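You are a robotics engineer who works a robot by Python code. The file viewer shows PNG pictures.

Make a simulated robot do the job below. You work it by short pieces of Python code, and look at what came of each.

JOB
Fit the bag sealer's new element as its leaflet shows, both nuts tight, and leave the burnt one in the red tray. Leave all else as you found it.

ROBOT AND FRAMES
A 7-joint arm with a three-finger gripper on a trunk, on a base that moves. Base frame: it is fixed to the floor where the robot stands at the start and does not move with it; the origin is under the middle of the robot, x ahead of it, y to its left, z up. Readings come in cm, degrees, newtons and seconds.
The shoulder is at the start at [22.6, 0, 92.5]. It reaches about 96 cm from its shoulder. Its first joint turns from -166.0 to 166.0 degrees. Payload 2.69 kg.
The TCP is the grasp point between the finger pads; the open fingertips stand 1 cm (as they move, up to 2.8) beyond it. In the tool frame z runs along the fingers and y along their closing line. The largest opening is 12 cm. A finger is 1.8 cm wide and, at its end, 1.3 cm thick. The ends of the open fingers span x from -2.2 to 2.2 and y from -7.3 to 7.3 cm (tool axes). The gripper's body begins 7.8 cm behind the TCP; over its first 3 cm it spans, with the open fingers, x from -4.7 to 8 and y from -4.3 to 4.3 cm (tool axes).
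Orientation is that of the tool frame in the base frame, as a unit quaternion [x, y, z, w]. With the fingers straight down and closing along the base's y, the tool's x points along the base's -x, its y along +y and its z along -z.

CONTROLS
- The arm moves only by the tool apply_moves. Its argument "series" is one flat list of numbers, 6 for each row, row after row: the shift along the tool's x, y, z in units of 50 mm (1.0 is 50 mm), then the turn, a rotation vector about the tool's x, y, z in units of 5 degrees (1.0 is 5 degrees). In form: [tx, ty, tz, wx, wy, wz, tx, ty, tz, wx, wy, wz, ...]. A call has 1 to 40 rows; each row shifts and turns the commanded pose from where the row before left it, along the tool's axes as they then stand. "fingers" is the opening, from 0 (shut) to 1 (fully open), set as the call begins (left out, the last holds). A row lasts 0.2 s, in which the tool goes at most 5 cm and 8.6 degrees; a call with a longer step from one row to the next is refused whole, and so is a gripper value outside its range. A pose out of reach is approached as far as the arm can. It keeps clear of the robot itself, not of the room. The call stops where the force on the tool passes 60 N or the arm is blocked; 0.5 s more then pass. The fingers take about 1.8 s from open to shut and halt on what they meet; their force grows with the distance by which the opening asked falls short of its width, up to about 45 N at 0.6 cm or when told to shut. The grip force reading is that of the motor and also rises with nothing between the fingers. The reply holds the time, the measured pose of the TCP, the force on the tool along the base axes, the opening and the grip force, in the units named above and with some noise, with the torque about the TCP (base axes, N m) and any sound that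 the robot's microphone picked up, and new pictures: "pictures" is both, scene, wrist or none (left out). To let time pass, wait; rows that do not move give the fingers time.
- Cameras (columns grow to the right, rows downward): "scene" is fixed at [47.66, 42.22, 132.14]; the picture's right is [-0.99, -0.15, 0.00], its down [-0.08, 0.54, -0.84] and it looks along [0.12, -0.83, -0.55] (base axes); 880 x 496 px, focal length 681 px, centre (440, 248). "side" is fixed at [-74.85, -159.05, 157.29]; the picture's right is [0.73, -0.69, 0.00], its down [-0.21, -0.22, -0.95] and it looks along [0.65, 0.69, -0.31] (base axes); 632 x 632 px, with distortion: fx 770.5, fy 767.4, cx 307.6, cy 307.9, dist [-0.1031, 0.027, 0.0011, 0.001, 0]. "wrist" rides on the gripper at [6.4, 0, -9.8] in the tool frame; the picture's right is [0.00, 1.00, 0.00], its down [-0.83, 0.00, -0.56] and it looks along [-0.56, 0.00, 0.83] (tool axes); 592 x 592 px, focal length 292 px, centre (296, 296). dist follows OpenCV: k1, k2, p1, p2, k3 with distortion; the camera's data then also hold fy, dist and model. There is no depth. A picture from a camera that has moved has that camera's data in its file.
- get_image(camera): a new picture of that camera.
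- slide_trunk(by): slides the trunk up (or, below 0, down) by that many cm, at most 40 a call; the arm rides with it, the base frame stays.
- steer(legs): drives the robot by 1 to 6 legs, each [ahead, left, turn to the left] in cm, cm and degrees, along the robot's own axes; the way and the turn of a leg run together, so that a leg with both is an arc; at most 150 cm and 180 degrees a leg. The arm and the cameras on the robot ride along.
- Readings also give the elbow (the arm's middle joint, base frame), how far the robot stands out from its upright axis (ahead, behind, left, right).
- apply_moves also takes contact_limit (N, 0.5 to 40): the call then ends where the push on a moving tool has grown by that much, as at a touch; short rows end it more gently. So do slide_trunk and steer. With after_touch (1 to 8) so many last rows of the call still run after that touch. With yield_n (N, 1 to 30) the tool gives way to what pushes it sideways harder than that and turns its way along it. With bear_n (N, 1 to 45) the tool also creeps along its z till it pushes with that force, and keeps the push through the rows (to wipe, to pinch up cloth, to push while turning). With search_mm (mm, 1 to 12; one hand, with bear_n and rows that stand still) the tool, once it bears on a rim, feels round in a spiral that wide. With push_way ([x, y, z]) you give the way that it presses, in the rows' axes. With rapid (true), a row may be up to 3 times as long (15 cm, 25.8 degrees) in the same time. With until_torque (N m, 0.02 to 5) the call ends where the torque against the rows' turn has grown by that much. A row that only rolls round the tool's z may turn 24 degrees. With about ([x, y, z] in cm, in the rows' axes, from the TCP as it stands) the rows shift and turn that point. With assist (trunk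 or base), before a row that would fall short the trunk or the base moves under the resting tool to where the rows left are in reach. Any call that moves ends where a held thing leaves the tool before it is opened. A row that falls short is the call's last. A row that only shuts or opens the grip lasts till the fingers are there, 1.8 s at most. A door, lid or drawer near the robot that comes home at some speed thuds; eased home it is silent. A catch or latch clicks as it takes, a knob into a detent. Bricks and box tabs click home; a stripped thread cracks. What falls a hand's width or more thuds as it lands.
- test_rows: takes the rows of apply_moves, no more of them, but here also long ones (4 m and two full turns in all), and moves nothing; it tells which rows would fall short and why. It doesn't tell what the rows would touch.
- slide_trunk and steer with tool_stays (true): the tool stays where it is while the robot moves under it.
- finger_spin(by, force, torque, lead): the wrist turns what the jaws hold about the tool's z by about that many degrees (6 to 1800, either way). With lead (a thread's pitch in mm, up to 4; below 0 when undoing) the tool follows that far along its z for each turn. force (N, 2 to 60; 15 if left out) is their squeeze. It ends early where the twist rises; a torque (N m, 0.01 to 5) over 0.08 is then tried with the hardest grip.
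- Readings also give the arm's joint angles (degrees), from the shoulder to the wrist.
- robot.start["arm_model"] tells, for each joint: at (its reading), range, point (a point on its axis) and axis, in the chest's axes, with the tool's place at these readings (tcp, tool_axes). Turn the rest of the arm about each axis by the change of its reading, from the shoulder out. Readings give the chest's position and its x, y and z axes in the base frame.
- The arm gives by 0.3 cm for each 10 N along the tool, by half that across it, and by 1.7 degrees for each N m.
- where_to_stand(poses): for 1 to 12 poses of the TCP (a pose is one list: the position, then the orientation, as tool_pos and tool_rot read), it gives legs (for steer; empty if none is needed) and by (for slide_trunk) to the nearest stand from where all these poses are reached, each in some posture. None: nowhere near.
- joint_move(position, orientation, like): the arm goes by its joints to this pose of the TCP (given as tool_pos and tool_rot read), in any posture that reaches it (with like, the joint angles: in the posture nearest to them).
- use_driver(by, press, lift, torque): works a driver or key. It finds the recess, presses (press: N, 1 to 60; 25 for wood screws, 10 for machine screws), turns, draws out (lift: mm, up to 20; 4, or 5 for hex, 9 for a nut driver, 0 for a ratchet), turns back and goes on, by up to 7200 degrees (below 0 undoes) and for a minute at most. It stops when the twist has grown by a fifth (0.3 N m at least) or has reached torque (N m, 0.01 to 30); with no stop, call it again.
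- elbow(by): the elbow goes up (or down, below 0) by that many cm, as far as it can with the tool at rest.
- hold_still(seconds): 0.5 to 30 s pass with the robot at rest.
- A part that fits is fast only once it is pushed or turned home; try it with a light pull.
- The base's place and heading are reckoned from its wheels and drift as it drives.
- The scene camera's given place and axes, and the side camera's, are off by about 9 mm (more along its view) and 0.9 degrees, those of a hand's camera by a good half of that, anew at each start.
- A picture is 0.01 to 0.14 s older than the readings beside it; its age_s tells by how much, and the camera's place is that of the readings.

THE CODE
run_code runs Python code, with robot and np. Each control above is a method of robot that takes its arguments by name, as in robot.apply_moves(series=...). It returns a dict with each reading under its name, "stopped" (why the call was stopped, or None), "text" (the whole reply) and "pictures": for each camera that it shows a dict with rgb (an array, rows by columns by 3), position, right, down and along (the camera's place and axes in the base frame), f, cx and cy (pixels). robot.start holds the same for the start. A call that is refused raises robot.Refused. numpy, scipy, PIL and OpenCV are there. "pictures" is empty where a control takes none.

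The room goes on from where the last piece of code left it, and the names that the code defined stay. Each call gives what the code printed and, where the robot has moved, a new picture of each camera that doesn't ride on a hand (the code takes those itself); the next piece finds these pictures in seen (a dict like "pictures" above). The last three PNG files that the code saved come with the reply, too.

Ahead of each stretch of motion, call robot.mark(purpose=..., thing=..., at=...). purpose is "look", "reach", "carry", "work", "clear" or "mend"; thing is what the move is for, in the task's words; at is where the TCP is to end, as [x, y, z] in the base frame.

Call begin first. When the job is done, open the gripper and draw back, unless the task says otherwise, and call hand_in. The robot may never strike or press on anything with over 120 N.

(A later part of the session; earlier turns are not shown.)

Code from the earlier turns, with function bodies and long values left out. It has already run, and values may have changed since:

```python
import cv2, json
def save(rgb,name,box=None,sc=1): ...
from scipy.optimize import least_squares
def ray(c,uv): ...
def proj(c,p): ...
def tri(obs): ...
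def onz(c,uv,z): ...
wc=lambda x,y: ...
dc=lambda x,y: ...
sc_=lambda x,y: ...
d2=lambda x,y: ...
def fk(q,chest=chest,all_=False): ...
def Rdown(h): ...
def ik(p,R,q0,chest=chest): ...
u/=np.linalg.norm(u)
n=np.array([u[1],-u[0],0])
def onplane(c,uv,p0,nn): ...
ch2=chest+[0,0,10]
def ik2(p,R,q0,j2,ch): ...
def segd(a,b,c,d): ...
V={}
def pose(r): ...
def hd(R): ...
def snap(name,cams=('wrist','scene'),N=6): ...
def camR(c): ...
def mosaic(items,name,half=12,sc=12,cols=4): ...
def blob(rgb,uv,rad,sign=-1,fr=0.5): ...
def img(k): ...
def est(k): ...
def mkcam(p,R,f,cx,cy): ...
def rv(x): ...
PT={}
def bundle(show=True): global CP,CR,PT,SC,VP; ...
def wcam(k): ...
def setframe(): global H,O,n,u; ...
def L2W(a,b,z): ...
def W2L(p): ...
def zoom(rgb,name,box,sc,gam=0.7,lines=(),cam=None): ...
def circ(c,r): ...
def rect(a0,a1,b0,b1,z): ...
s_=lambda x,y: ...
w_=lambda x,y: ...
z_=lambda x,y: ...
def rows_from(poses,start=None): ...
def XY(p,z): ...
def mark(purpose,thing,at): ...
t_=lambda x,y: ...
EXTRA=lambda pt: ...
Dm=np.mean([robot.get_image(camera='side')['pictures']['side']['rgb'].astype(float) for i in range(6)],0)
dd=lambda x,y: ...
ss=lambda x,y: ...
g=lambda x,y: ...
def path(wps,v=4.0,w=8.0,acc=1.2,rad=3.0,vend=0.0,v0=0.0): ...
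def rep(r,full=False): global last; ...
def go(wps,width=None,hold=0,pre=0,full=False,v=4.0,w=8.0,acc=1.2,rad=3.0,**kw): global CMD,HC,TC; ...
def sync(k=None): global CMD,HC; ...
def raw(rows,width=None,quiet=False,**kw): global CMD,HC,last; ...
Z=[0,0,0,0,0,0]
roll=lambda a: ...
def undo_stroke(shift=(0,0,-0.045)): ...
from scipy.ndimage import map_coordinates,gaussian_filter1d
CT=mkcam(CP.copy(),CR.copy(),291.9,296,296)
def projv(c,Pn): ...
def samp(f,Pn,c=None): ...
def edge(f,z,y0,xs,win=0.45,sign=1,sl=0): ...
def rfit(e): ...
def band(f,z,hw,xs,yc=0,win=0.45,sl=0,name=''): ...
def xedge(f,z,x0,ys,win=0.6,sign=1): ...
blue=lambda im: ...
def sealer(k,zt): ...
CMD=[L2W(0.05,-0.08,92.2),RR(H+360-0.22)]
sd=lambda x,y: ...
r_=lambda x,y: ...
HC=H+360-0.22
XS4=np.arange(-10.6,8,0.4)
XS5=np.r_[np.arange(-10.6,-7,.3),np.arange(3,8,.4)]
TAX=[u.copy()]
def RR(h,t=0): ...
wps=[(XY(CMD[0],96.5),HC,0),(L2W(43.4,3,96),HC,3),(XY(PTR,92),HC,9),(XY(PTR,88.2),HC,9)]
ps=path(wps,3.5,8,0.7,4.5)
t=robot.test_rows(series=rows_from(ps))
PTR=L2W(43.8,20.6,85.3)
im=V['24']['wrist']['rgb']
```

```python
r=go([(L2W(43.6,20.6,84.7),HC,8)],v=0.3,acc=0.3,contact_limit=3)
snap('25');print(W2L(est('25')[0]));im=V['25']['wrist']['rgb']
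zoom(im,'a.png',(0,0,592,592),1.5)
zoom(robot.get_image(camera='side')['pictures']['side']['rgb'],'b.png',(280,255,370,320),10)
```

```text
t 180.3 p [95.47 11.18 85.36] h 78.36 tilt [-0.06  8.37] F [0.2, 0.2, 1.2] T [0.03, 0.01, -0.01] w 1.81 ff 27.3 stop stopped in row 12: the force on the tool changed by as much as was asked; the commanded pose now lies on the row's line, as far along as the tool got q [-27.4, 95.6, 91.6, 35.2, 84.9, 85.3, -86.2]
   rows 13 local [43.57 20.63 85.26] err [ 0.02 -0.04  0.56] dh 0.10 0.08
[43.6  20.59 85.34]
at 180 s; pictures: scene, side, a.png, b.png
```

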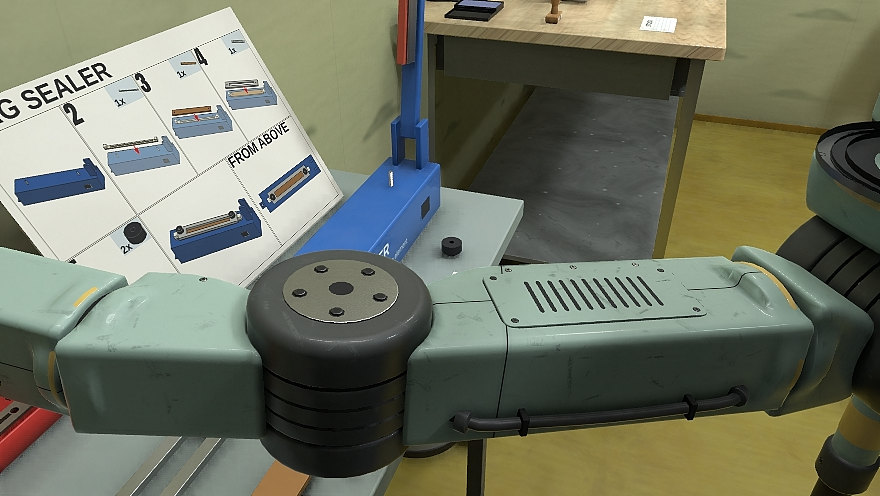

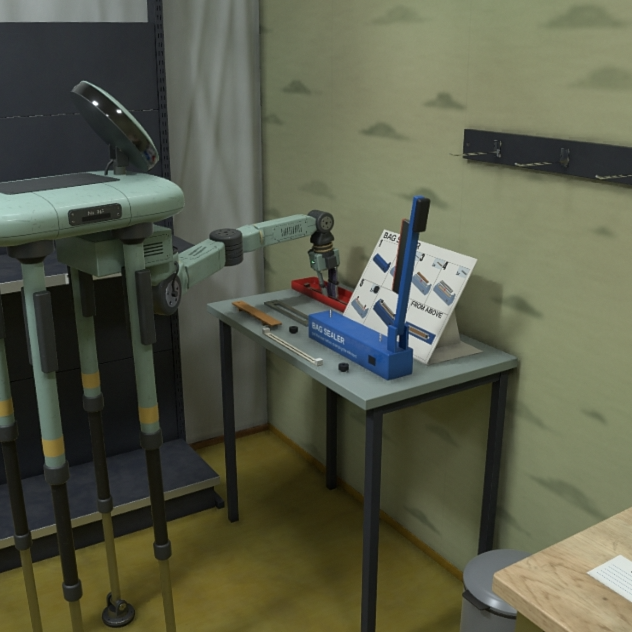

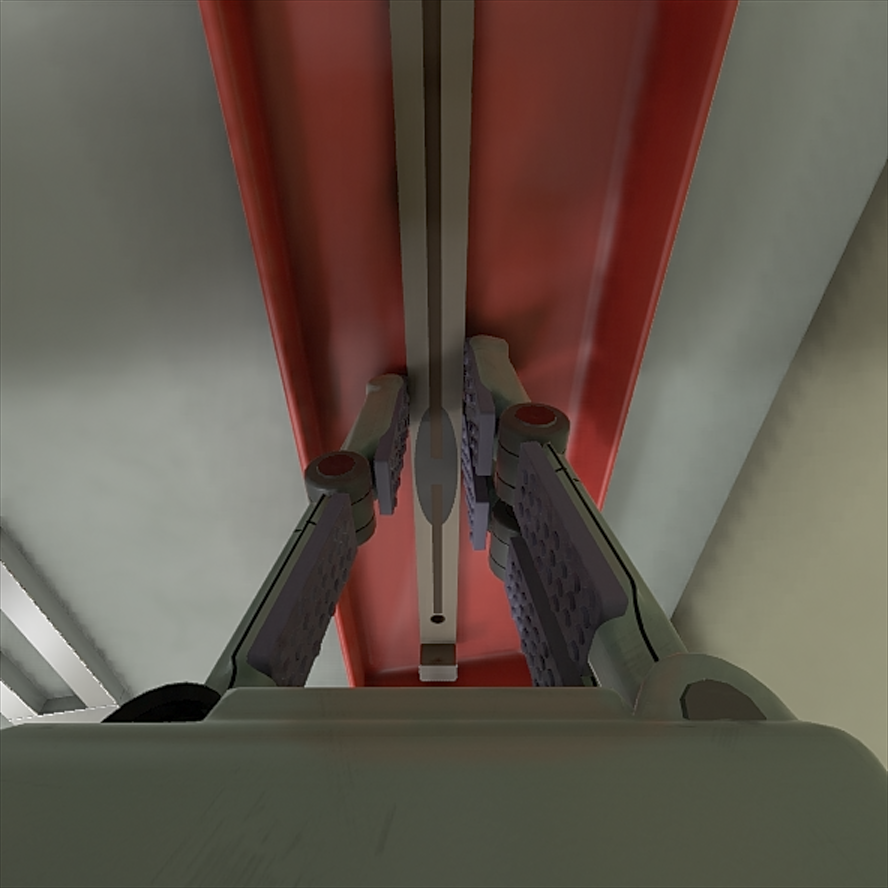

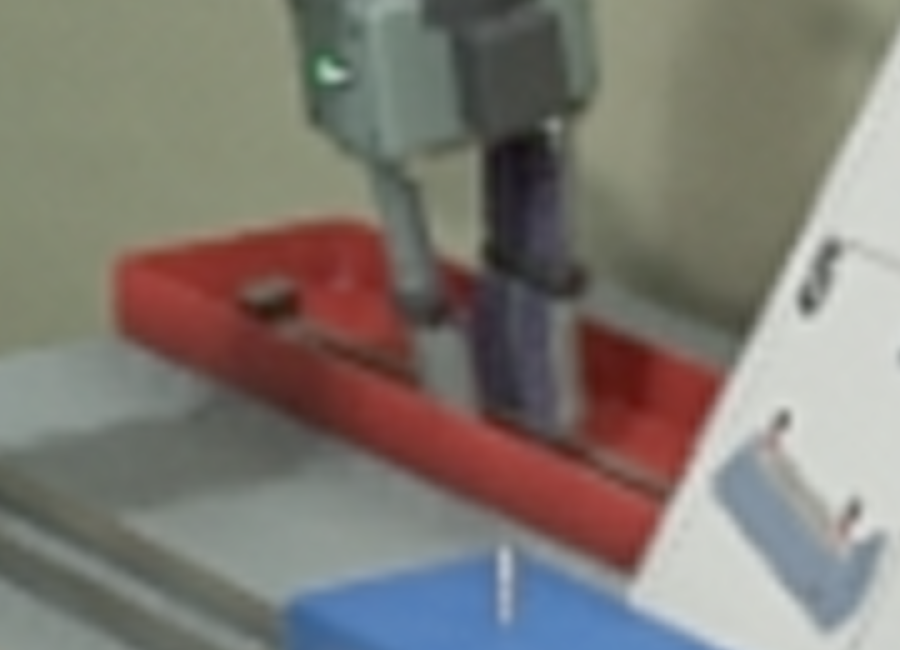

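```python
TC=8.2;CMD[1]=RR(HC,TC);CMD[0][2]=85.32
mark('clear','burnt element',XY(CMD[0],93))
go([(CMD[0]+[0,0,0.12],HC,TC)],width=3.0,hold=2)
EC=(PT['hL']+PT['hR'])/2;d=PT['hL']-PT['hR'];HE=np.degrees(np.arctan2(d[1],d[0]));print(W2L(EC),HE)
mark('reach','new element',XY(EC,84.75))
go([(XY(CMD[0]-n*1.0,93.5),HC,7),(XY(EC,94),HC,0),(XY(EC,85.5),HC,0)],v=3.5,acc=0.7,rad=4,hold=1)
snap('26');print(W2L(est('26')[0]),hd(est('26')[1]));im=V['26']['wrist']['rgb']
red=lambda im:im[...,0]-im[...,1]
zt=est('26')[0][2]
be=band(im[...,0],zt-82.28,0.9,XS4,name='element',win=0.35)
uv=proj(CT,[-11.5,be[0]-11.5*be[1],zt-82.28]);print(uv)
save(im,'a.png',None,2)
zoom(im,'b.png',(250,385,330,465),12,lines=[circ([-11.5,be[0]-11.5*be[1],zt-82.28],.38)],cam=CT)
```

```text
t 181.0 p [95.58 11.14 85.54] h 78.36 tilt [-0.06  8.37] F [0.4, -0.5, 1.0] T [0.0, 0.0, 0.02] w 3.03 ff 0.1 stop None q [-26.9, 95.7, 91.6, 34.3, 84.8, 85.5, -85.8]
    mean force [-0.1, 0.02, 1.12]
   rows 3 local [43.54 20.74 85.43] err [ 0.12 -0.09 -0.01] dh 0.10 0.08
[ 12.1  -12.52  82.27] 78.2530623697649
t 185.8 p [ 56.8  -13.08  85.73] h 78.39 tilt [-0.18 -0.15] F [0.6, -0.1, 0.5] T [0.03, -0.02, 0.01] w 3.03 ff 0.1 stop None q [-45.6, 107.6, 86.8, 129.3, 74.1, 81.2, -161.3]
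   rows 23 local [ 12.01 -12.43  85.63] err [ 0.07 -0.11  0.13] dh 0.14 0.08
[ 12.02 -12.46  85.66] 78.42561983373358
element y0 -0.072 yaw 0.22 | yB -0.116 yA -0.028 | width 1.764 dwidth/dx 0.0002 | res 0.005 0.007
[290.72 401.72]
at 186 s; pictures: scene, side, a.png, b.png
```

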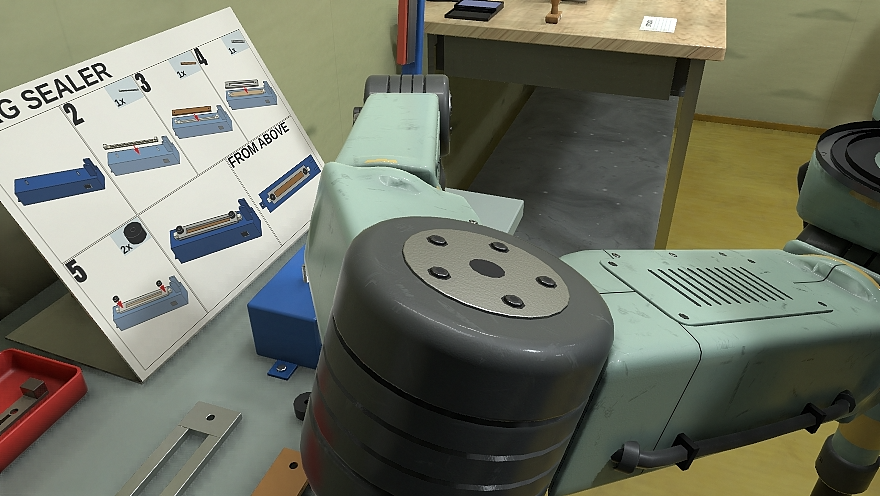

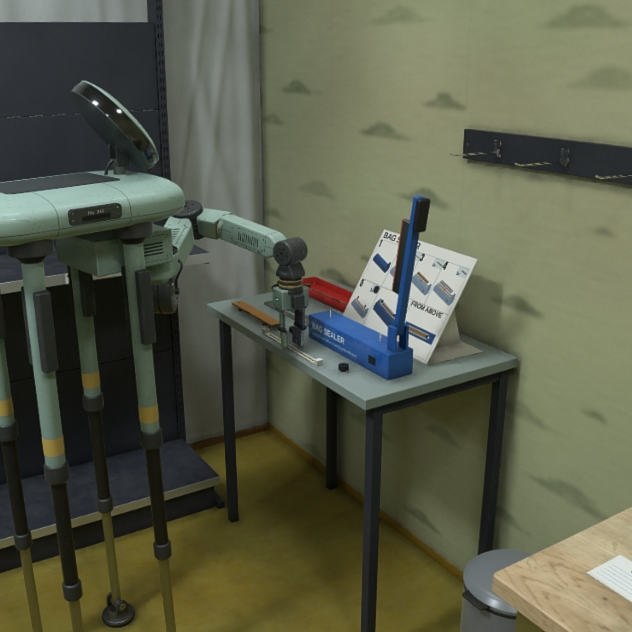

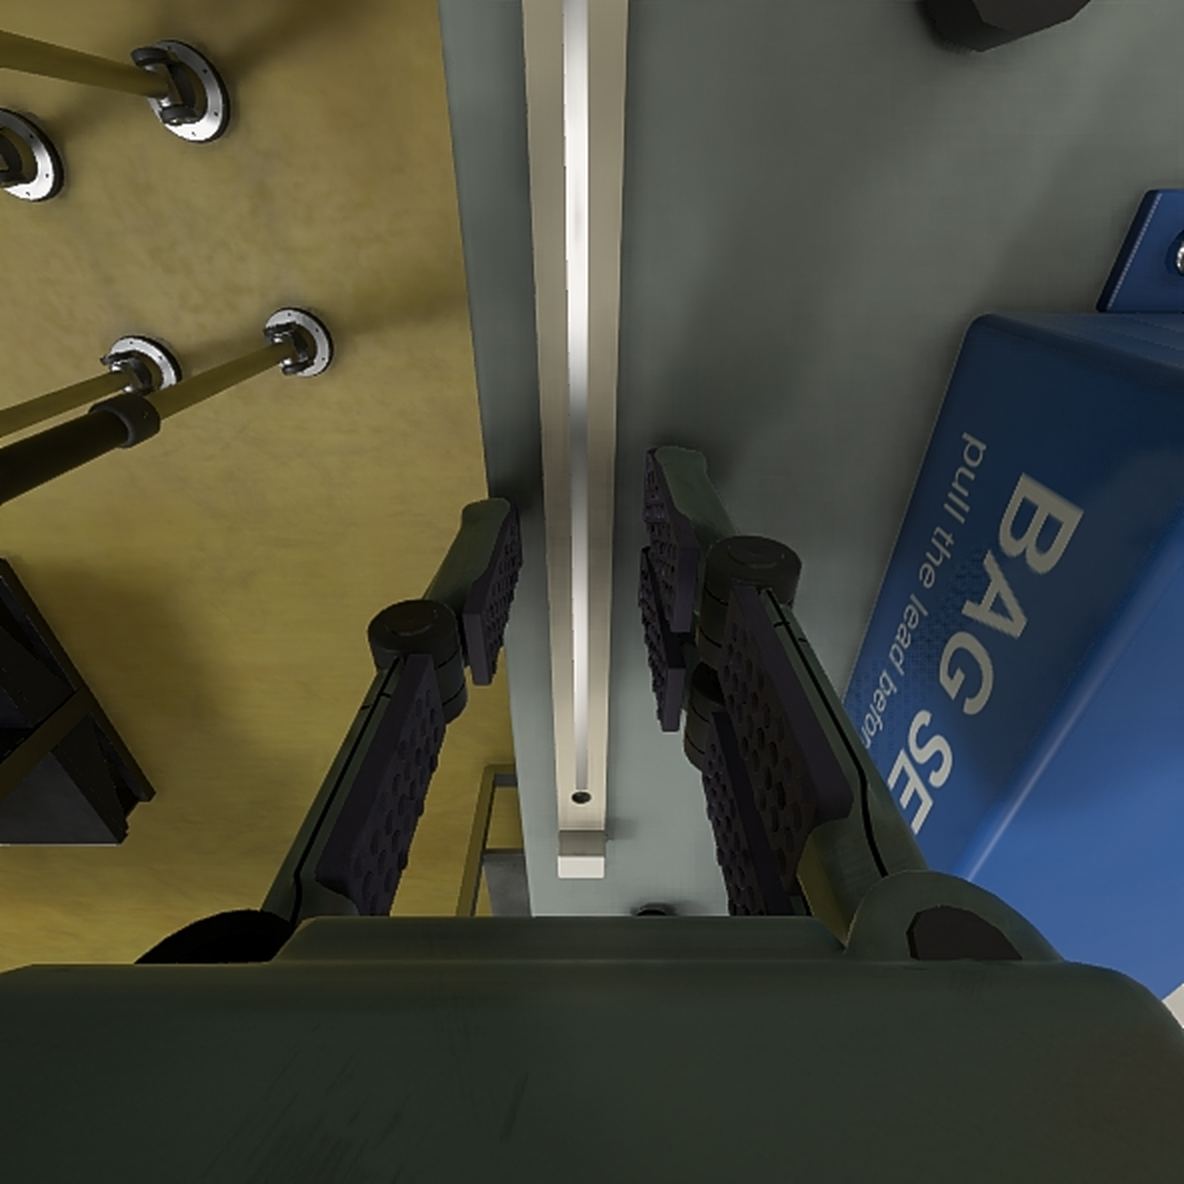

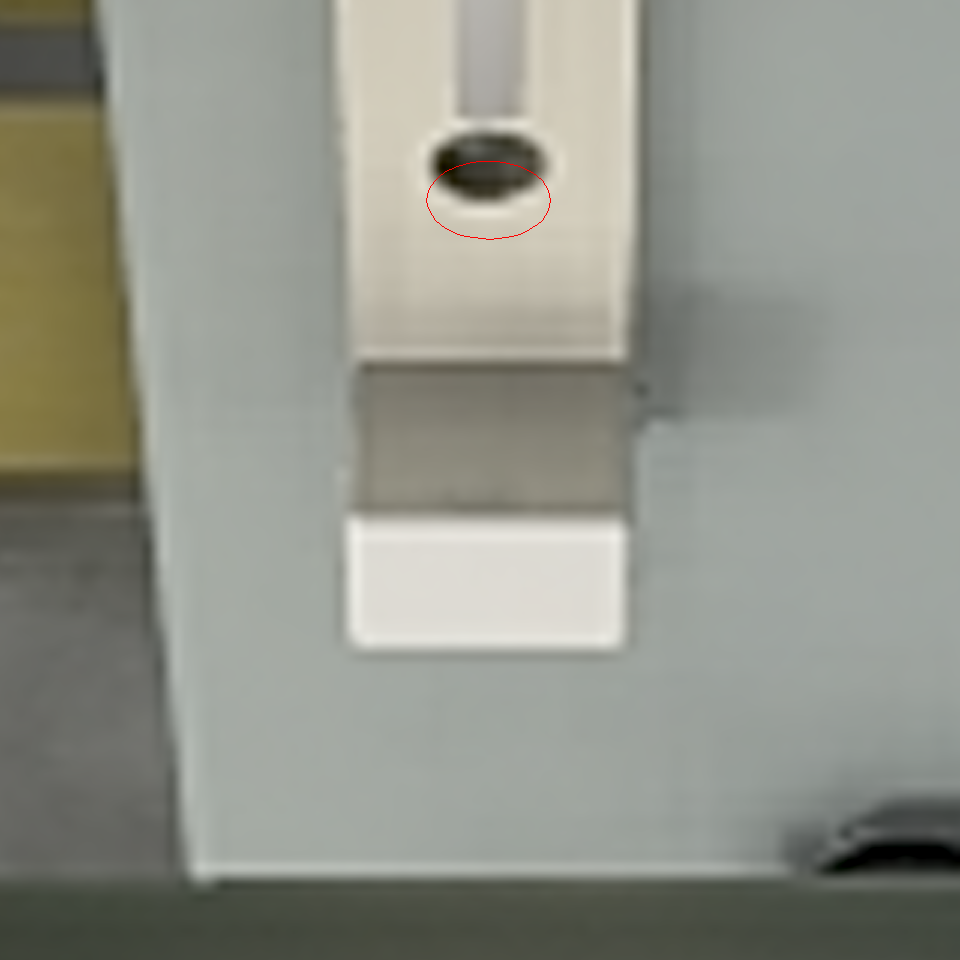

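```python
r=go([(XY(CMD[0]+u*0.15-n*0.07,84.35),HC-0.2,0)],width=2.5,v=0.2,acc=1,contact_limit=3)
r=go([(CMD[0]-[0,0,0.05],HC,0)],width=1.25,hold=3)
snap('27');print(W2L(est('27')[0]));im=V['27']['wrist']['rgb']
b0=band(im[...,0],2.45,0.9,XS5,name='element',win=0.3)
zoom(im,'b.png',(250,385,330,465),10,lines=[circ([-11.5,0,2.45],.38)],cam=CT)
zoom(V['23']['wrist']['rgb'],'c.png',(250,385,330,465),10,lines=[circ([-11.5,0,2.45],.38)],cam=CT)
```

```text
t 187.6 p [ 56.77 -12.98  84.88] h 78.39 tilt [-0.18 -0.15] F [-0.4, -0.9, -0.4] T [-0.01, -0.01, 0.02] w 2.44 ff 0.1 stop stopped in row 6: the force on the tool changed by as much as was asked; the commanded pose now lies on the row's line, as far along as the tool got q [-45.6, 107.1, 88.2, 129.6, 75.4, 80.4, -161.5]
   rows 6 local [ 12.15 -12.43  84.72] err [ 0.13 -0.13  0.37] dh 0.34 0.40
t 188.9 p [ 56.78 -12.98  84.87] h 78.39 tilt [-0.18 -0.15] F [0.0, -0.1, 0.2] T [-0.02, 0.02, 0.02] w 1.78 ff 35.2 stop None q [-45.6, 107.1, 88.2, 129.6, 75.4, 80.4, -161.5]
    mean force [0.31, -0.3, -0.23]
   rows 4 local [ 12.15 -12.43  84.71] err [ 0.14 -0.13  0.05] dh 0.34 0.40
[ 12.16 -12.52  84.73]
element y0 -0.014 yaw 0.11 | yB -0.036 yA 0.008 | width 1.764 dwidth/dx 0.0006 | res 0.004 0.007
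at 189 s; pictures: scene, side, b.png, c.png
```

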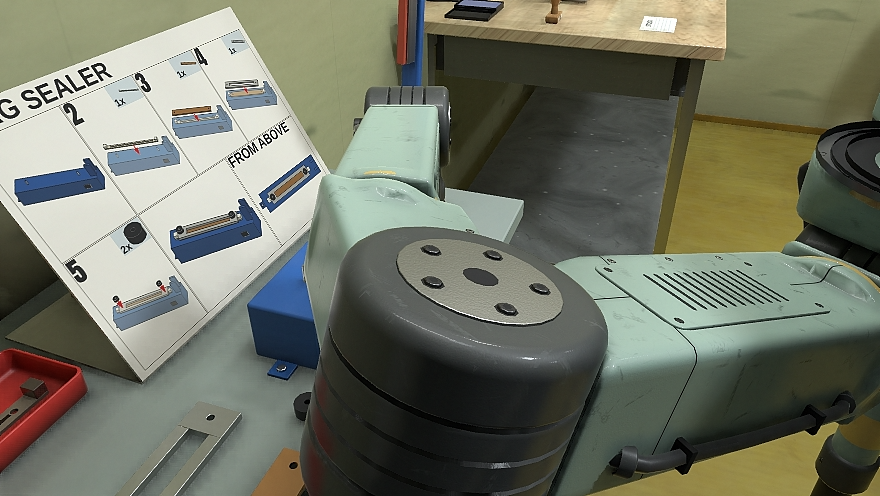

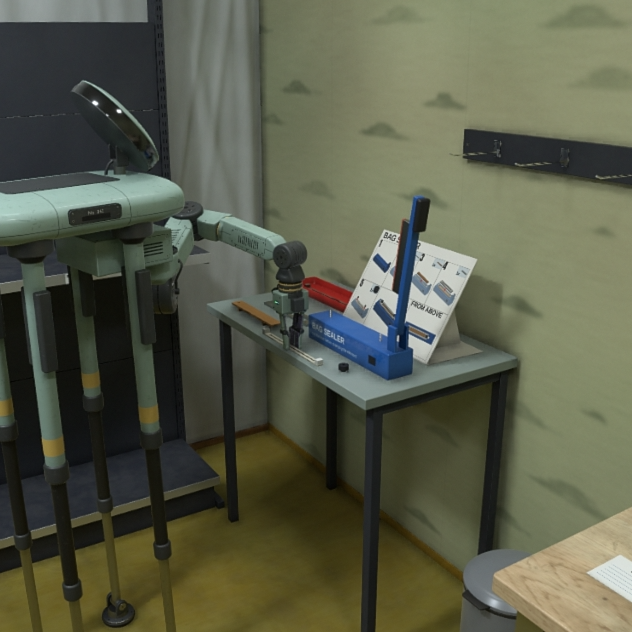

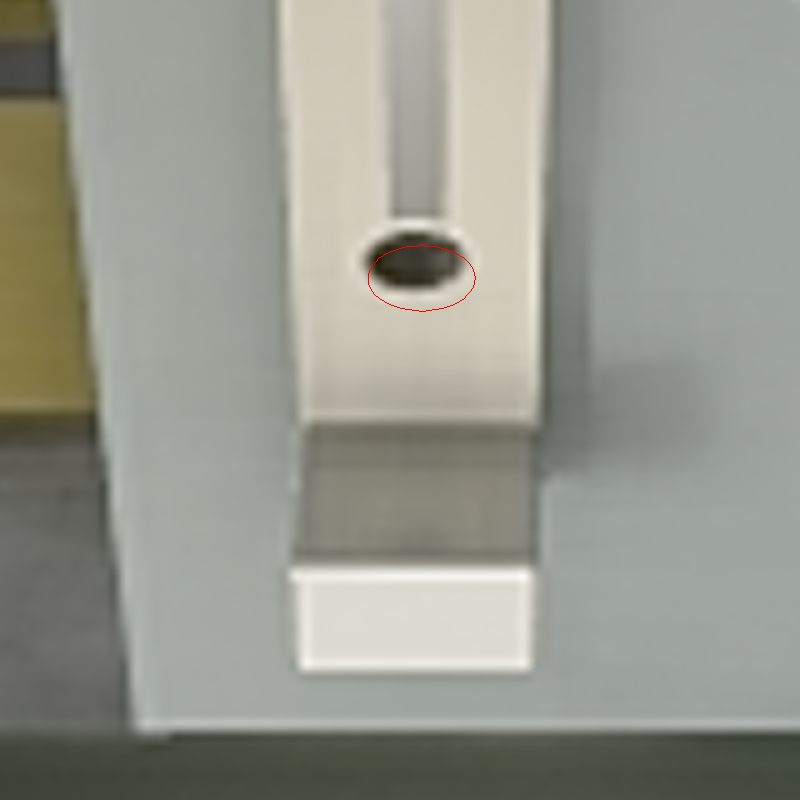

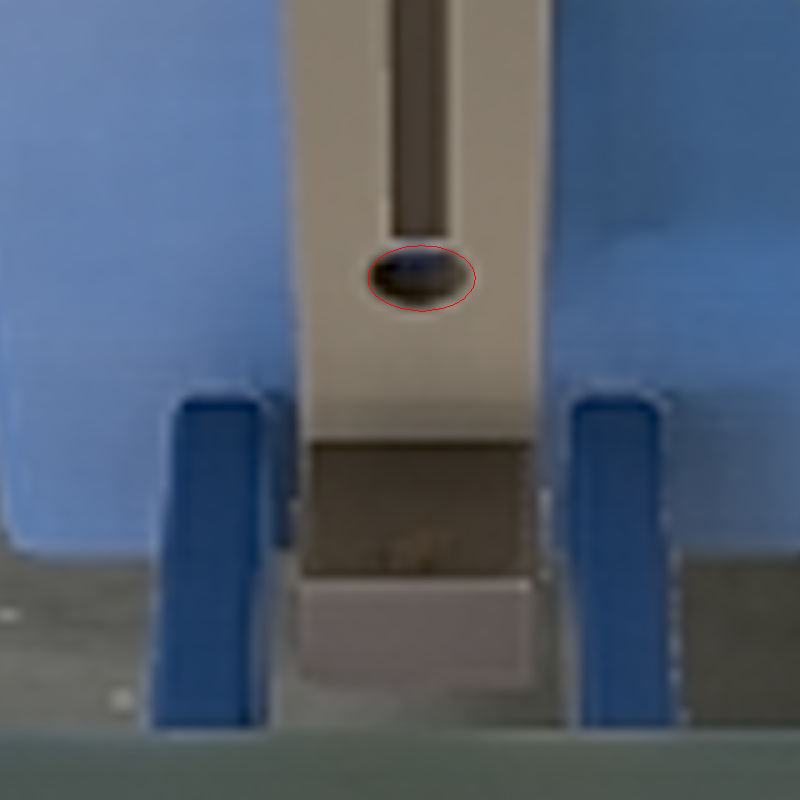

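```python
CMD[0]=CMD[0]+np.array([0.08,-0.1,0]);HC=H+360-0.2;CMD[1]=RR(HC)
mark('carry','new element',L2W(0,-0.07,91.8))
T0=L2W(0,-0.07,94.15)
go([(XY(CMD[0],96.3),HC,0),(XY(T0,96.3),HC,0),(T0,HC,0)],v=2.5,acc=0.45,rad=3.5,hold=1)
snap('28');print(W2L(est('28')[0]),hd(est('28')[1]));im=V['28']['wrist']['rgb']
b0=band(-blue(im),2.45,0.9,XS5,name='element',win=0.3);sealer('28',94.2)
save(im,'a.png',None,2)
zoom(im,'b.png',(220,370,370,465),8)
zoom(V['28']['scene']['rgb'],'c.png',(270,230,340,305),14)
```

```text
t 193.1 p [ 66.47 -27.46  94.19] h 78.39 tilt [-0.18 -0.15] F [-0.2, -0.4, -0.5] T [-0.02, -0.02, 0.0] w 1.78 ff 35.2 stop None q [-18.0, 110.5, 86.4, 94.9, 69.1, 91.5, -156.2]
   rows 19 local [-0.13 -0.07 94.11] err [-0.03 -0.13 -0.04] dh 0.12 0.07
[-0.13 -0.11 94.14] 78.43145720250935
element y0 -0.007 yaw 0.07 | yB -0.021 yA 0.007 | width 1.798 dwidth/dx -0.0012 | res 0.003 0.004
sealer y0 0.051 yaw 0.18 | yB 0.015 yA 0.087 | width 7.716 dwidth/dx 0.0025 | res 0.004 0.014
   cheek x -16.828
at 193 s; pictures: scene, side, a.png, b.png, c.png
```

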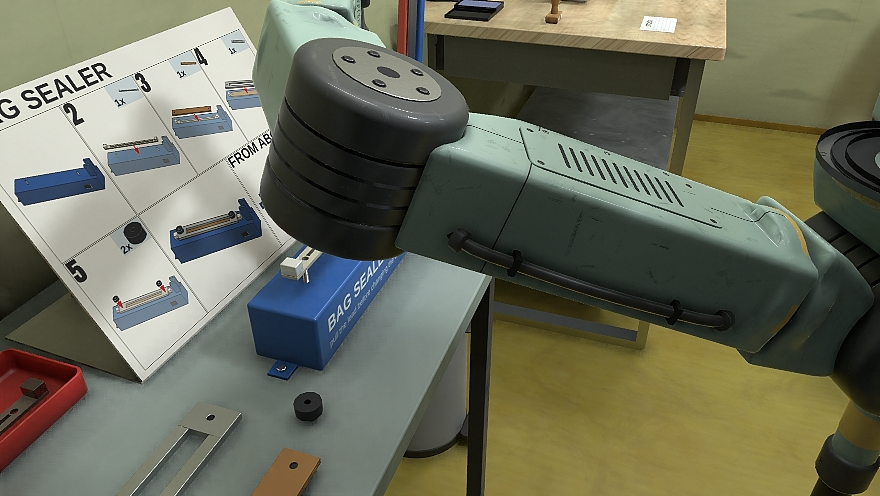

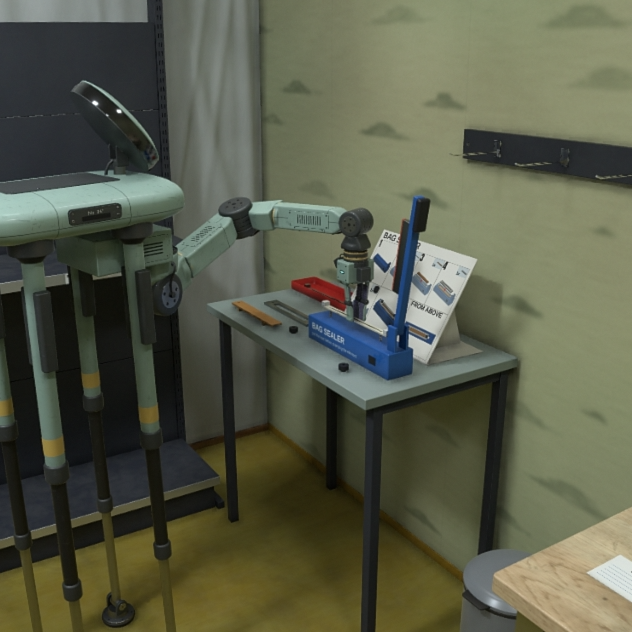

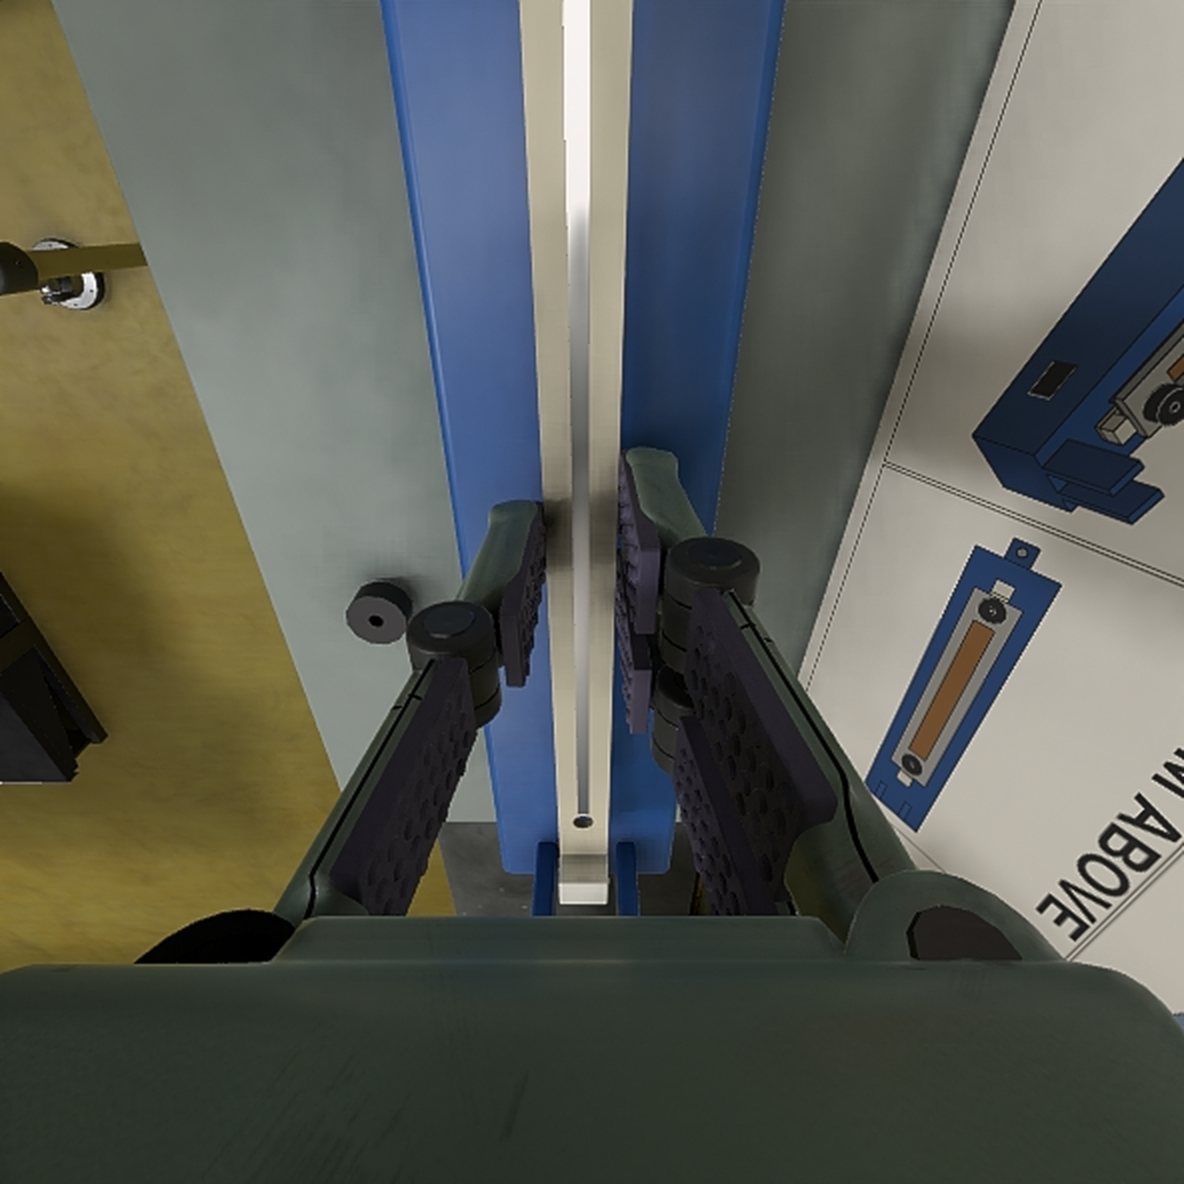

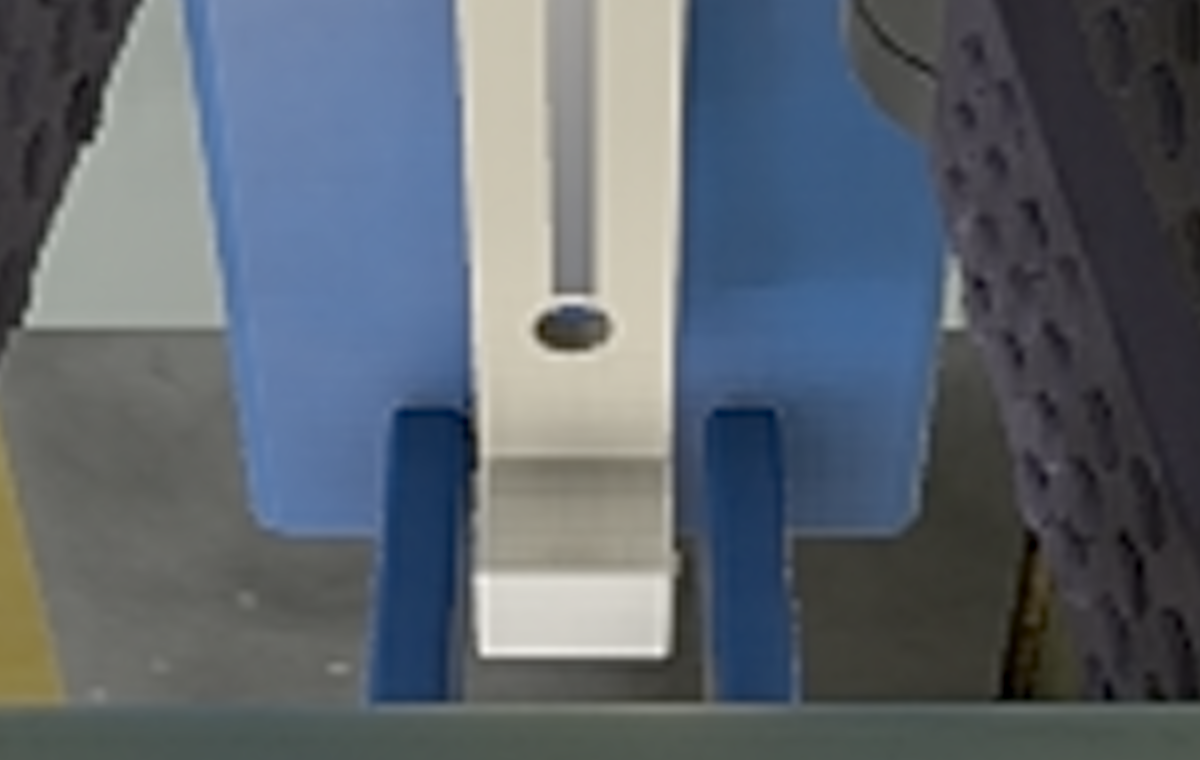

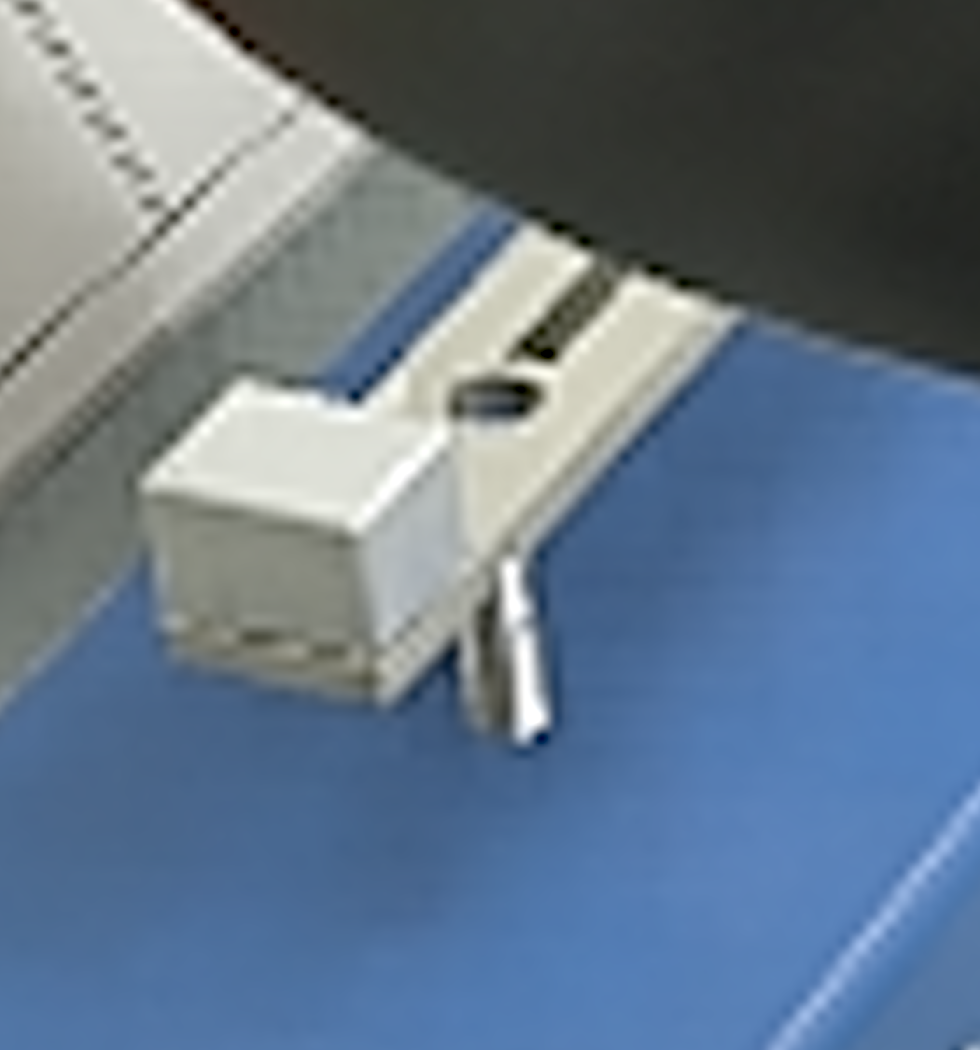

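```python
from scipy.ndimage import gaussian_filter
def hp(im,s):
    g=np.log(im.mean(2)+8);return gaussian_filter(g,s)-gaussian_filter(g,s*3)
def rays(c,uv):
    d=np.outer((uv[:,0]-c['cx'])/c['f'],c['right'])+np.outer((uv[:,1]-c['cy'])/c['f'],c['down'])+c['along'];return d
def backp(c,uv,p0,nn):
    d=rays(c,uv);return c['position']+d*(((p0-c['position'])@nn)/(d@nn))[:,None]
def polypix(f,poly,thr):
    m=np.zeros(f.shape,np.uint8);cv2.fillPoly(m,[np.array(poly,np.int32)//2],1)
    gy,gx=np.gradient(f);yy,xx=np.nonzero((m>0)&(np.hypot(gx,gy)>thr));return np.c_[xx+.5,yy+.5],f[yy,xx]
def lplane(x): 
    a=np.radians(x[1]);nn=rv([0,0,x[2]])@(-n*np.cos(a)+np.array([0,0,np.sin(a)]));return L2W(0,x[0],82.4),nn
cr=wcam('23');LP=[(1020,10),(1175,10),(1175,900),(960,880),(880,800),(880,700),(830,660),(880,450)]
c4=wcam('4');x=np.array([12.2,30,-0.25])
best=None
f0=hp(cr['rgb'],4);f1=hp(c4['rgb'],4);LP4=[(1020,10),(1175,10),(1175,560),(890,470)]
uv,val=polypix(f0,LP4,0.002)
for b_ in np.arange(11.6,13,0.2):
    for a_ in range(18,42,2):
        e=np.mean((samp(f1,backp(cr,uv,*lplane([b_,a_,-0.25])),c4)-val)**2)
        if best is None or e<best[0]: best=(e,b_,a_)
x=np.array(best[1:],float)
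for s in (3,1.5):
    f0=hp(cr['rgb'],s);f1=hp(c4['rgb'],s);uv,val=polypix(f0,LP4,0.004)
    x=least_squares(lambda x:samp(f1,backp(cr,uv,*lplane([x[0],x[1],-0.25])),c4)-val,x,diff_step=1e-3,loss='soft_l1',f_scale=0.05).x
print(x);LPL=lplane([x[0],x[1],-0.25])
ez=np.array([0,0,1.])
REG=[(LP,LPL),([(20,230),(125,230),(125,330),(20,330)],(ez*4,ez)),([(5,640),(110,720),(110,800),(5,800)],(ez*4,ez)),
     ([(340,795),(420,795),(420,850),(370,850)],(ez*81.95,ez)),([(40,10),(75,10),(260,540),(225,560)],(ez*81.9,ez)),
     ([(360,10),(390,10),(455,470),(425,470)],(ez*88.75,ez)),([(760,10),(792,10),(738,440),(708,440)],(ez*88.75,ez)),
     ([(485,790),(520,790),(520,893),(490,893)],(ez*88.75,ez)),([(650,830),(685,830),(680,893),(650,893)],(ez*88.75,ez))]
REF={}
for s in (4,2,1.0):
    f0=hp(cr['rgb'],s);Ps=[];vs=[];ws=[]
    for i,(poly,pl) in enumerate(REG):
        if i in (3,4): continue
        uv,val=polypix(f0,poly,0.008/s);Ps.append(backp(cr,uv,*pl));vs.append(val);ws.append(np.full(len(val),1. if i==0 else 2.))
    REF[s]=(np.vstack(Ps),np.concatenate(vs),np.concatenate(ws))
RP={}
def register(k,show=True):
    p0,R0=est(k);x=np.zeros(6)
    for s in (4,2,1.0):
        f1=hp(V[k]['wrist']['rgb'],s);Pn,val,wt=REF[s]
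        def cam(x):
            R=rv(x[3:])@R0;return mkcam(p0+x[:3]+R@CP,R@CR,291.9,296,296)
        uv=projv(cam(x),Pn);m=(uv[:,0]>6)&(uv[:,0]<586)&(uv[:,1]>6)&(uv[:,1]<452)
        F=lambda x:(samp(f1,Pn[m],cam(x))-val[m])*wt[m]
        J=lambda x:np.array([(F(x+e*0.01)-F(x-e*0.01))/0.02 for e in np.eye(6)]).T
        r=least_squares(F,x,jac=J,loss='cauchy',f_scale=0.04);x=r.x
    p,R=p0+x[:3],rv(x[3:])@R0;RP[k]=(p,R)
    if show: print(k,np.array2string(W2L(p),precision=3),'h %.2f'%hd(R),'tilt',np.degrees([R[:,2]@u,R[:,2]@n]),'| read',W2L(p0),'%.2f'%hd(R0),np.degrees([R0[:,2]@u,R0[:,2]@n]),'rms %.3f'%np.median(np.abs(r.fun)))
    return p,R
for k in ['12','13','14','16','17','18','21','22','23','28']: register(k)
```

```text
[12.42 22.54]
12 [-0.162  0.11  92.392] h 78.43 tilt [0.07 0.26] | read [-0.17  0.09 92.22] 78.38 [0.03 0.29] rms 0.018
13 [ 0.23  -0.061 92.371] h 78.43 tilt [0.07 0.28] | read [ 0.22 -0.05 92.31] 78.44 [0.03 0.35] rms 0.017
14 [ 0.323 -0.193 94.201] h 78.42 tilt [0.  0.3] | read [ 0.26 -0.18 94.1 ] 78.48 [0.03 0.35] rms 0.010
16 [ 0.137 -0.153 92.305] h 78.35 tilt [ 0.02 -0.04] | read [ 0.11 -0.21 92.26] 78.28 [-0.04 -0.06] rms 0.018
17 [ 0.159 -0.081 91.859] h 78.36 tilt [0.05 0.01] | read [ 0.15 -0.07 91.83] 78.32 [-0.01  0.  ] rms 0.020
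18 [ 0.083 -0.037 93.973] h 78.30 tilt [-0.02  0.02] | read [ 0.09 -0.02 93.96] 78.23 [-0.05 -0.  ] rms 0.007
21 [ 0.166 -0.055 92.593] h 78.35 tilt [0.01 0.05] | read [ 0.11 -0.04 92.47] 78.28 [-0.02  0.01] rms 0.015
22 [ 0.177  0.019 91.841] h 78.37 tilt [0.06 0.07] | read [ 0.15 -0.01 91.79] 78.31 [-0.03  0.08] rms 0.019
23 [ 0.126  0.029 94.147] h 78.30 tilt [-0.01  0.09] | read [ 0.13  0.03 94.15] 78.30 [-0.01  0.09] rms 0.000
28 [-0.157 -0.118 94.304] h 78.43 tilt [-0.14 -0.03] | read [-0.13 -0.11 94.14] 78.43 [-0.19 -0.1 ] rms 0.007
at 193 s; pictures: none, as the robot has not moved
```

```python
np.set_printoptions(precision=3,suppress=True)
def ellfit(im,uv0,ax=(5,3)):
    # centre of a hole from the radial colour change against its surround
    t=np.linspace(0,2*np.pi,48,endpoint=False);rs=np.linspace(0.5,1.7,61);c=np.array(uv0,float)
    for it in range(3):
        X=c[0]+np.outer(np.cos(t)*ax[0],rs);Y=c[1]+np.outer(np.sin(t)*ax[1],rs)
        g=map_coordinates(im.mean(2),[Y-.5,X-.5],order=3);i=np.argmax(np.abs(gaussian_filter1d(g,2,axis=1,order=1)),1)
        px,py=X[np.arange(48),i],Y[np.arange(48),i]
        r=least_squares(lambda k:np.hypot((px-k[0])/k[2],(py-k[1])/k[3])-1,[*c,*ax],loss='cauchy',f_scale=0.05);c=r.x[:2]
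    return r.x
def holeT(k,z,uv0):
    e=ellfit(V[k]['wrist']['rgb'],uv0);return onplane(CT,e[:2],ez*z,ez),e
hb,e=holeT('23',2.45,(292,412.6));print(hb,e)
hn,e=holeT('28',2.51,(291.6,411));print(hn,e)
p,R=RP['22'];aB=W2L(p+R@hb)[0];print('stud B a',aB)
# cross-check with the strip's hole while seated
hs,e=holeT('18',2.22,(291.8,415.8));p,R=RP['17'];print('strip hole',hs,e,W2L(p+R@hs))
hf,e=holeT('14',1.93,(291.7,420.8));p,R=RP['13'];print('frame hole',hf,e,W2L(p+R@hf))
kk=np.radians(H-78.31)
SB=np.array([aB,-0.073-11.5*kk]);SA=np.array([aB+23,-0.073+11.5*kk]);print(SB,SA)
def offs(k,hB,hA):
    p,R=RP[k];B,A=W2L(p+R@hB),W2L(p+R@hA);print(k,'B off',B[:2]-SB,'A off',A[:2]-SA,'z',B[2],A[2]);return B[:2]-SB,A[:2]-SA
hnB=np.array([hn[0],-0.021,2.51]);hnA=np.array([hn[0]+23,0.007,2.43])
offs('28',hnB,hnA)
for k,hA,uv in [('23',np.array([hb[0]+23,0,2.45]),(270+470/14,230+427/14)),('28',hnA,(270+497/14,230+400/14)),('18',np.array([hs[0]+23,0,2.22]),(270+474/14,230+410/14))]:
    p,R=RP[k];print(k,ellfit(V[k]['scene']['rgb'],uv,(3.5,1.8))[:2]-proj(SC,p+R@hA))
```

```text
[-11.474  -0.024   2.45 ] [291.833 412.655   4.99    2.985]
[-11.381  -0.04    2.51 ] [291.613 411.112   4.91    2.978]
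stud B a -11.293996410099885
strip hole [-11.521  -0.025   2.22 ] [291.787 415.952   4.998   3.001] [-11.36   -0.128  89.628]
frame hole [-11.604  -0.048   1.93 ] [291.429 420.385   5.381   2.847] [-11.372  -0.107  90.427]
[-11.294  -0.106] [11.706 -0.04 ]
28 B off [-0.25  -0.044] A off [-0.25  -0.063] z 91.82236078721722 91.84414798561771
23 [1.131 0.345]
28 [0.748 0.2  ]
18 [ 0.329 -0.309]
at 193 s; pictures: none, as the robot has not moved
```

```python
SB[0]=-11.32;SA[0]=SB[0]+23
go([(CMD[0]+u*0.22+n*0.045-ez*0.28,HC,0)],v=0.15,acc=0.2,hold=1)
snap('29');register('29');print(holeT('29',2.51,(291.6,411))[0]);offs('29',hnB,hnA)
```

```text
t 194.2 p [ 66.7  -27.09  94.04] h 78.39 tilt [-0.18 -0.15] F [-0.9, 0.6, -1.0] T [0.01, -0.02, 0.0] w 1.78 ff 34.7 stop None q [-18.3, 110.3, 86.6, 94.9, 69.3, 91.4, -155.8]
   rows 5 local [ 0.224  0.088 93.905] err [ 0.111 -0.018  0.035] dh 0.12 0.05
29 [ 0.239  0.073 94.096] h 78.45 tilt [-0.148 -0.035] | read [ 0.232  0.078 93.917] 78.41 [-0.162 -0.12 ] rms 0.007
[-11.382  -0.038   2.51 ]
29 B off [0.171 0.152] A off [0.171 0.123] z 91.61553159505839 91.63599770233432
at 194 s; pictures: scene, side
```

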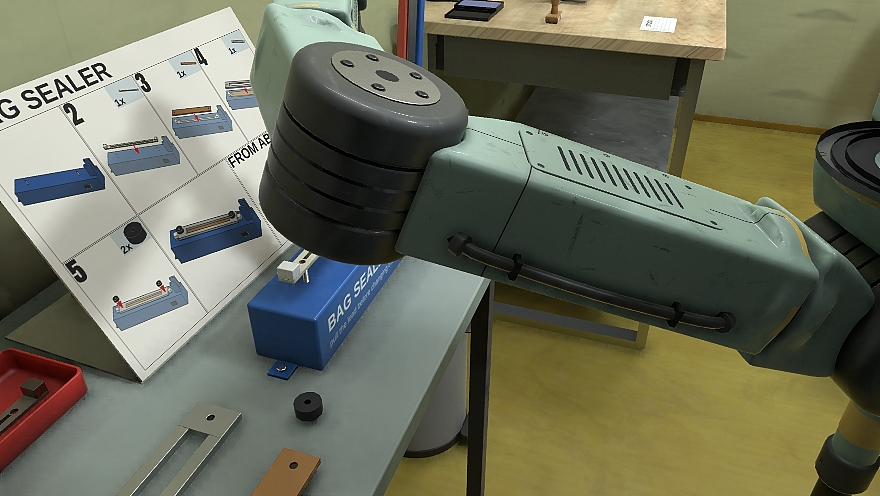

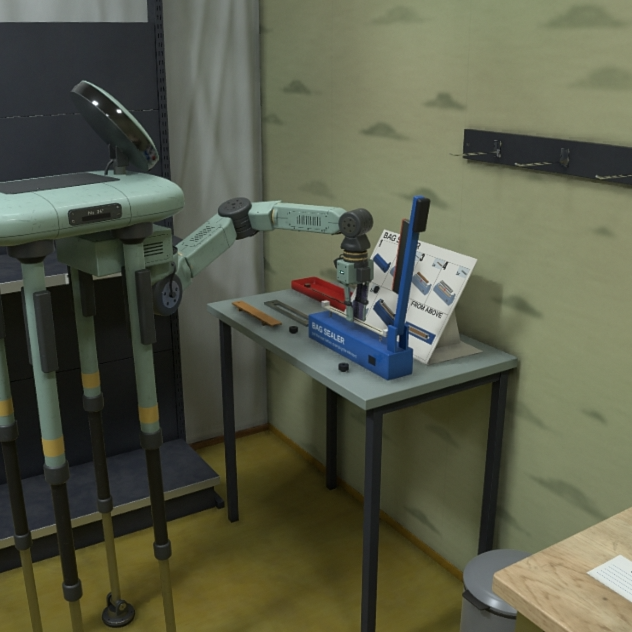

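```python
def nudge(da,db,dz=0,hold=1,**kw):
    return raw([list(CMD[1].T@(u*da+n*db+ez*dz))+[0,0,0]]+[Z]*hold,**kw)
nudge(-0.07,-0.055)
snap('30');register('30');offs('30',hnB,hnA)
```

```text
t 194.9 p [ 66.54 -27.18  94.02] h 78.39 tilt [-0.18 -0.15] F [-0.1, -0.4, -0.5] T [0.02, -0.05, 0.01] w 1.78 ff 34.7 stop None q [-18.4, 110.4, 86.6, 95.1, 69.3, 91.3, -156.0]
30 [ 0.193 -0.031 94.065] h 78.42 tilt [-0.137 -0.017] | read [ 0.187 -0.015 93.905] 78.46 [-0.126 -0.064] rms 0.007
30 B off [0.126 0.043] A off [0.126 0.027] z 91.58207980584055 91.60707304846031
at 195 s; pictures: scene, side
```

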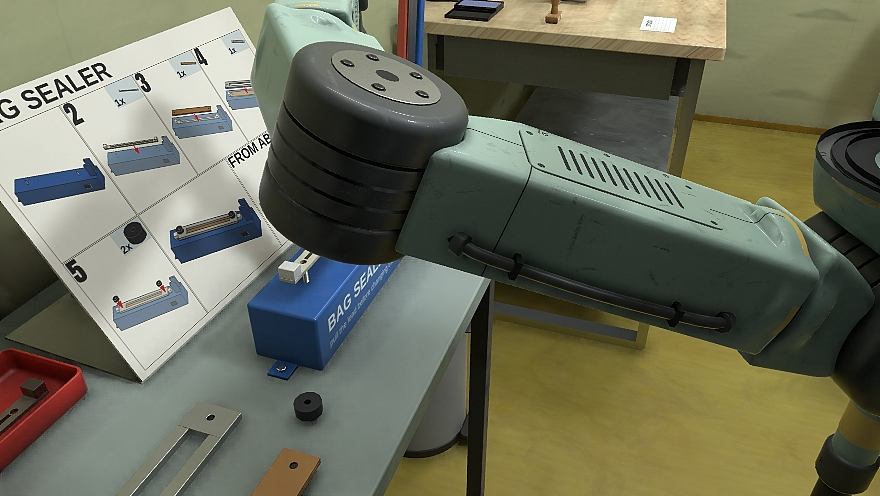

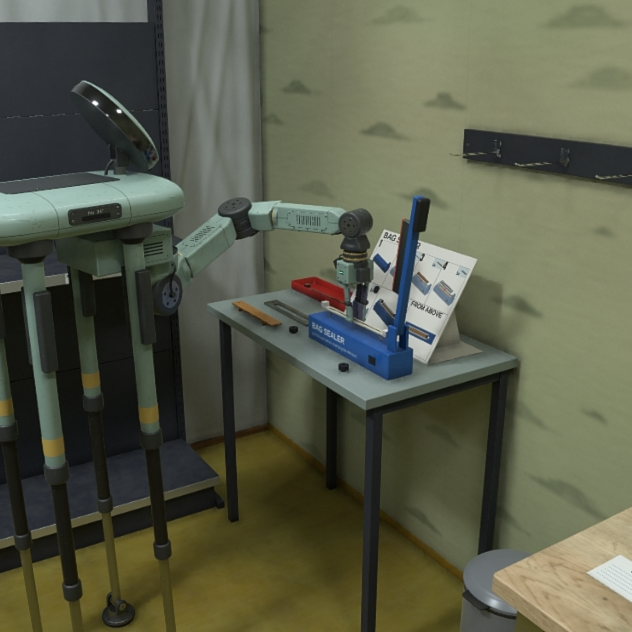

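```python
nudge(-0.095,-0.015)
snap('31');register('31');offs('31',hnB,hnA)
zoom(V['31']['wrist']['rgb'],'b.png',(260,390,325,460),12)
zoom(V['31']['scene']['rgb'],'c.png',(270,230,340,305),12)
```

```text
t 195.4 p [ 66.61 -27.31  93.89] h 78.39 tilt [-0.18 -0.15] F [-0.1, 0.4, -0.5] T [0.01, -0.01, 0.02] w 1.78 ff 35.4 stop None q [-18.2, 110.4, 86.6, 95.1, 69.3, 91.2, -156.1]
31 [ 0.16  -0.04  94.035] h 78.44 tilt [-0.147 -0.025] | read [ 0.047 -0.043 93.87 ] 78.44 [-0.177 -0.052] rms 0.007
31 B off [0.092 0.037] A off [0.092 0.014] z 91.55463668953625 91.57566118825804
at 195 s; pictures: scene, side, b.png, c.png
```

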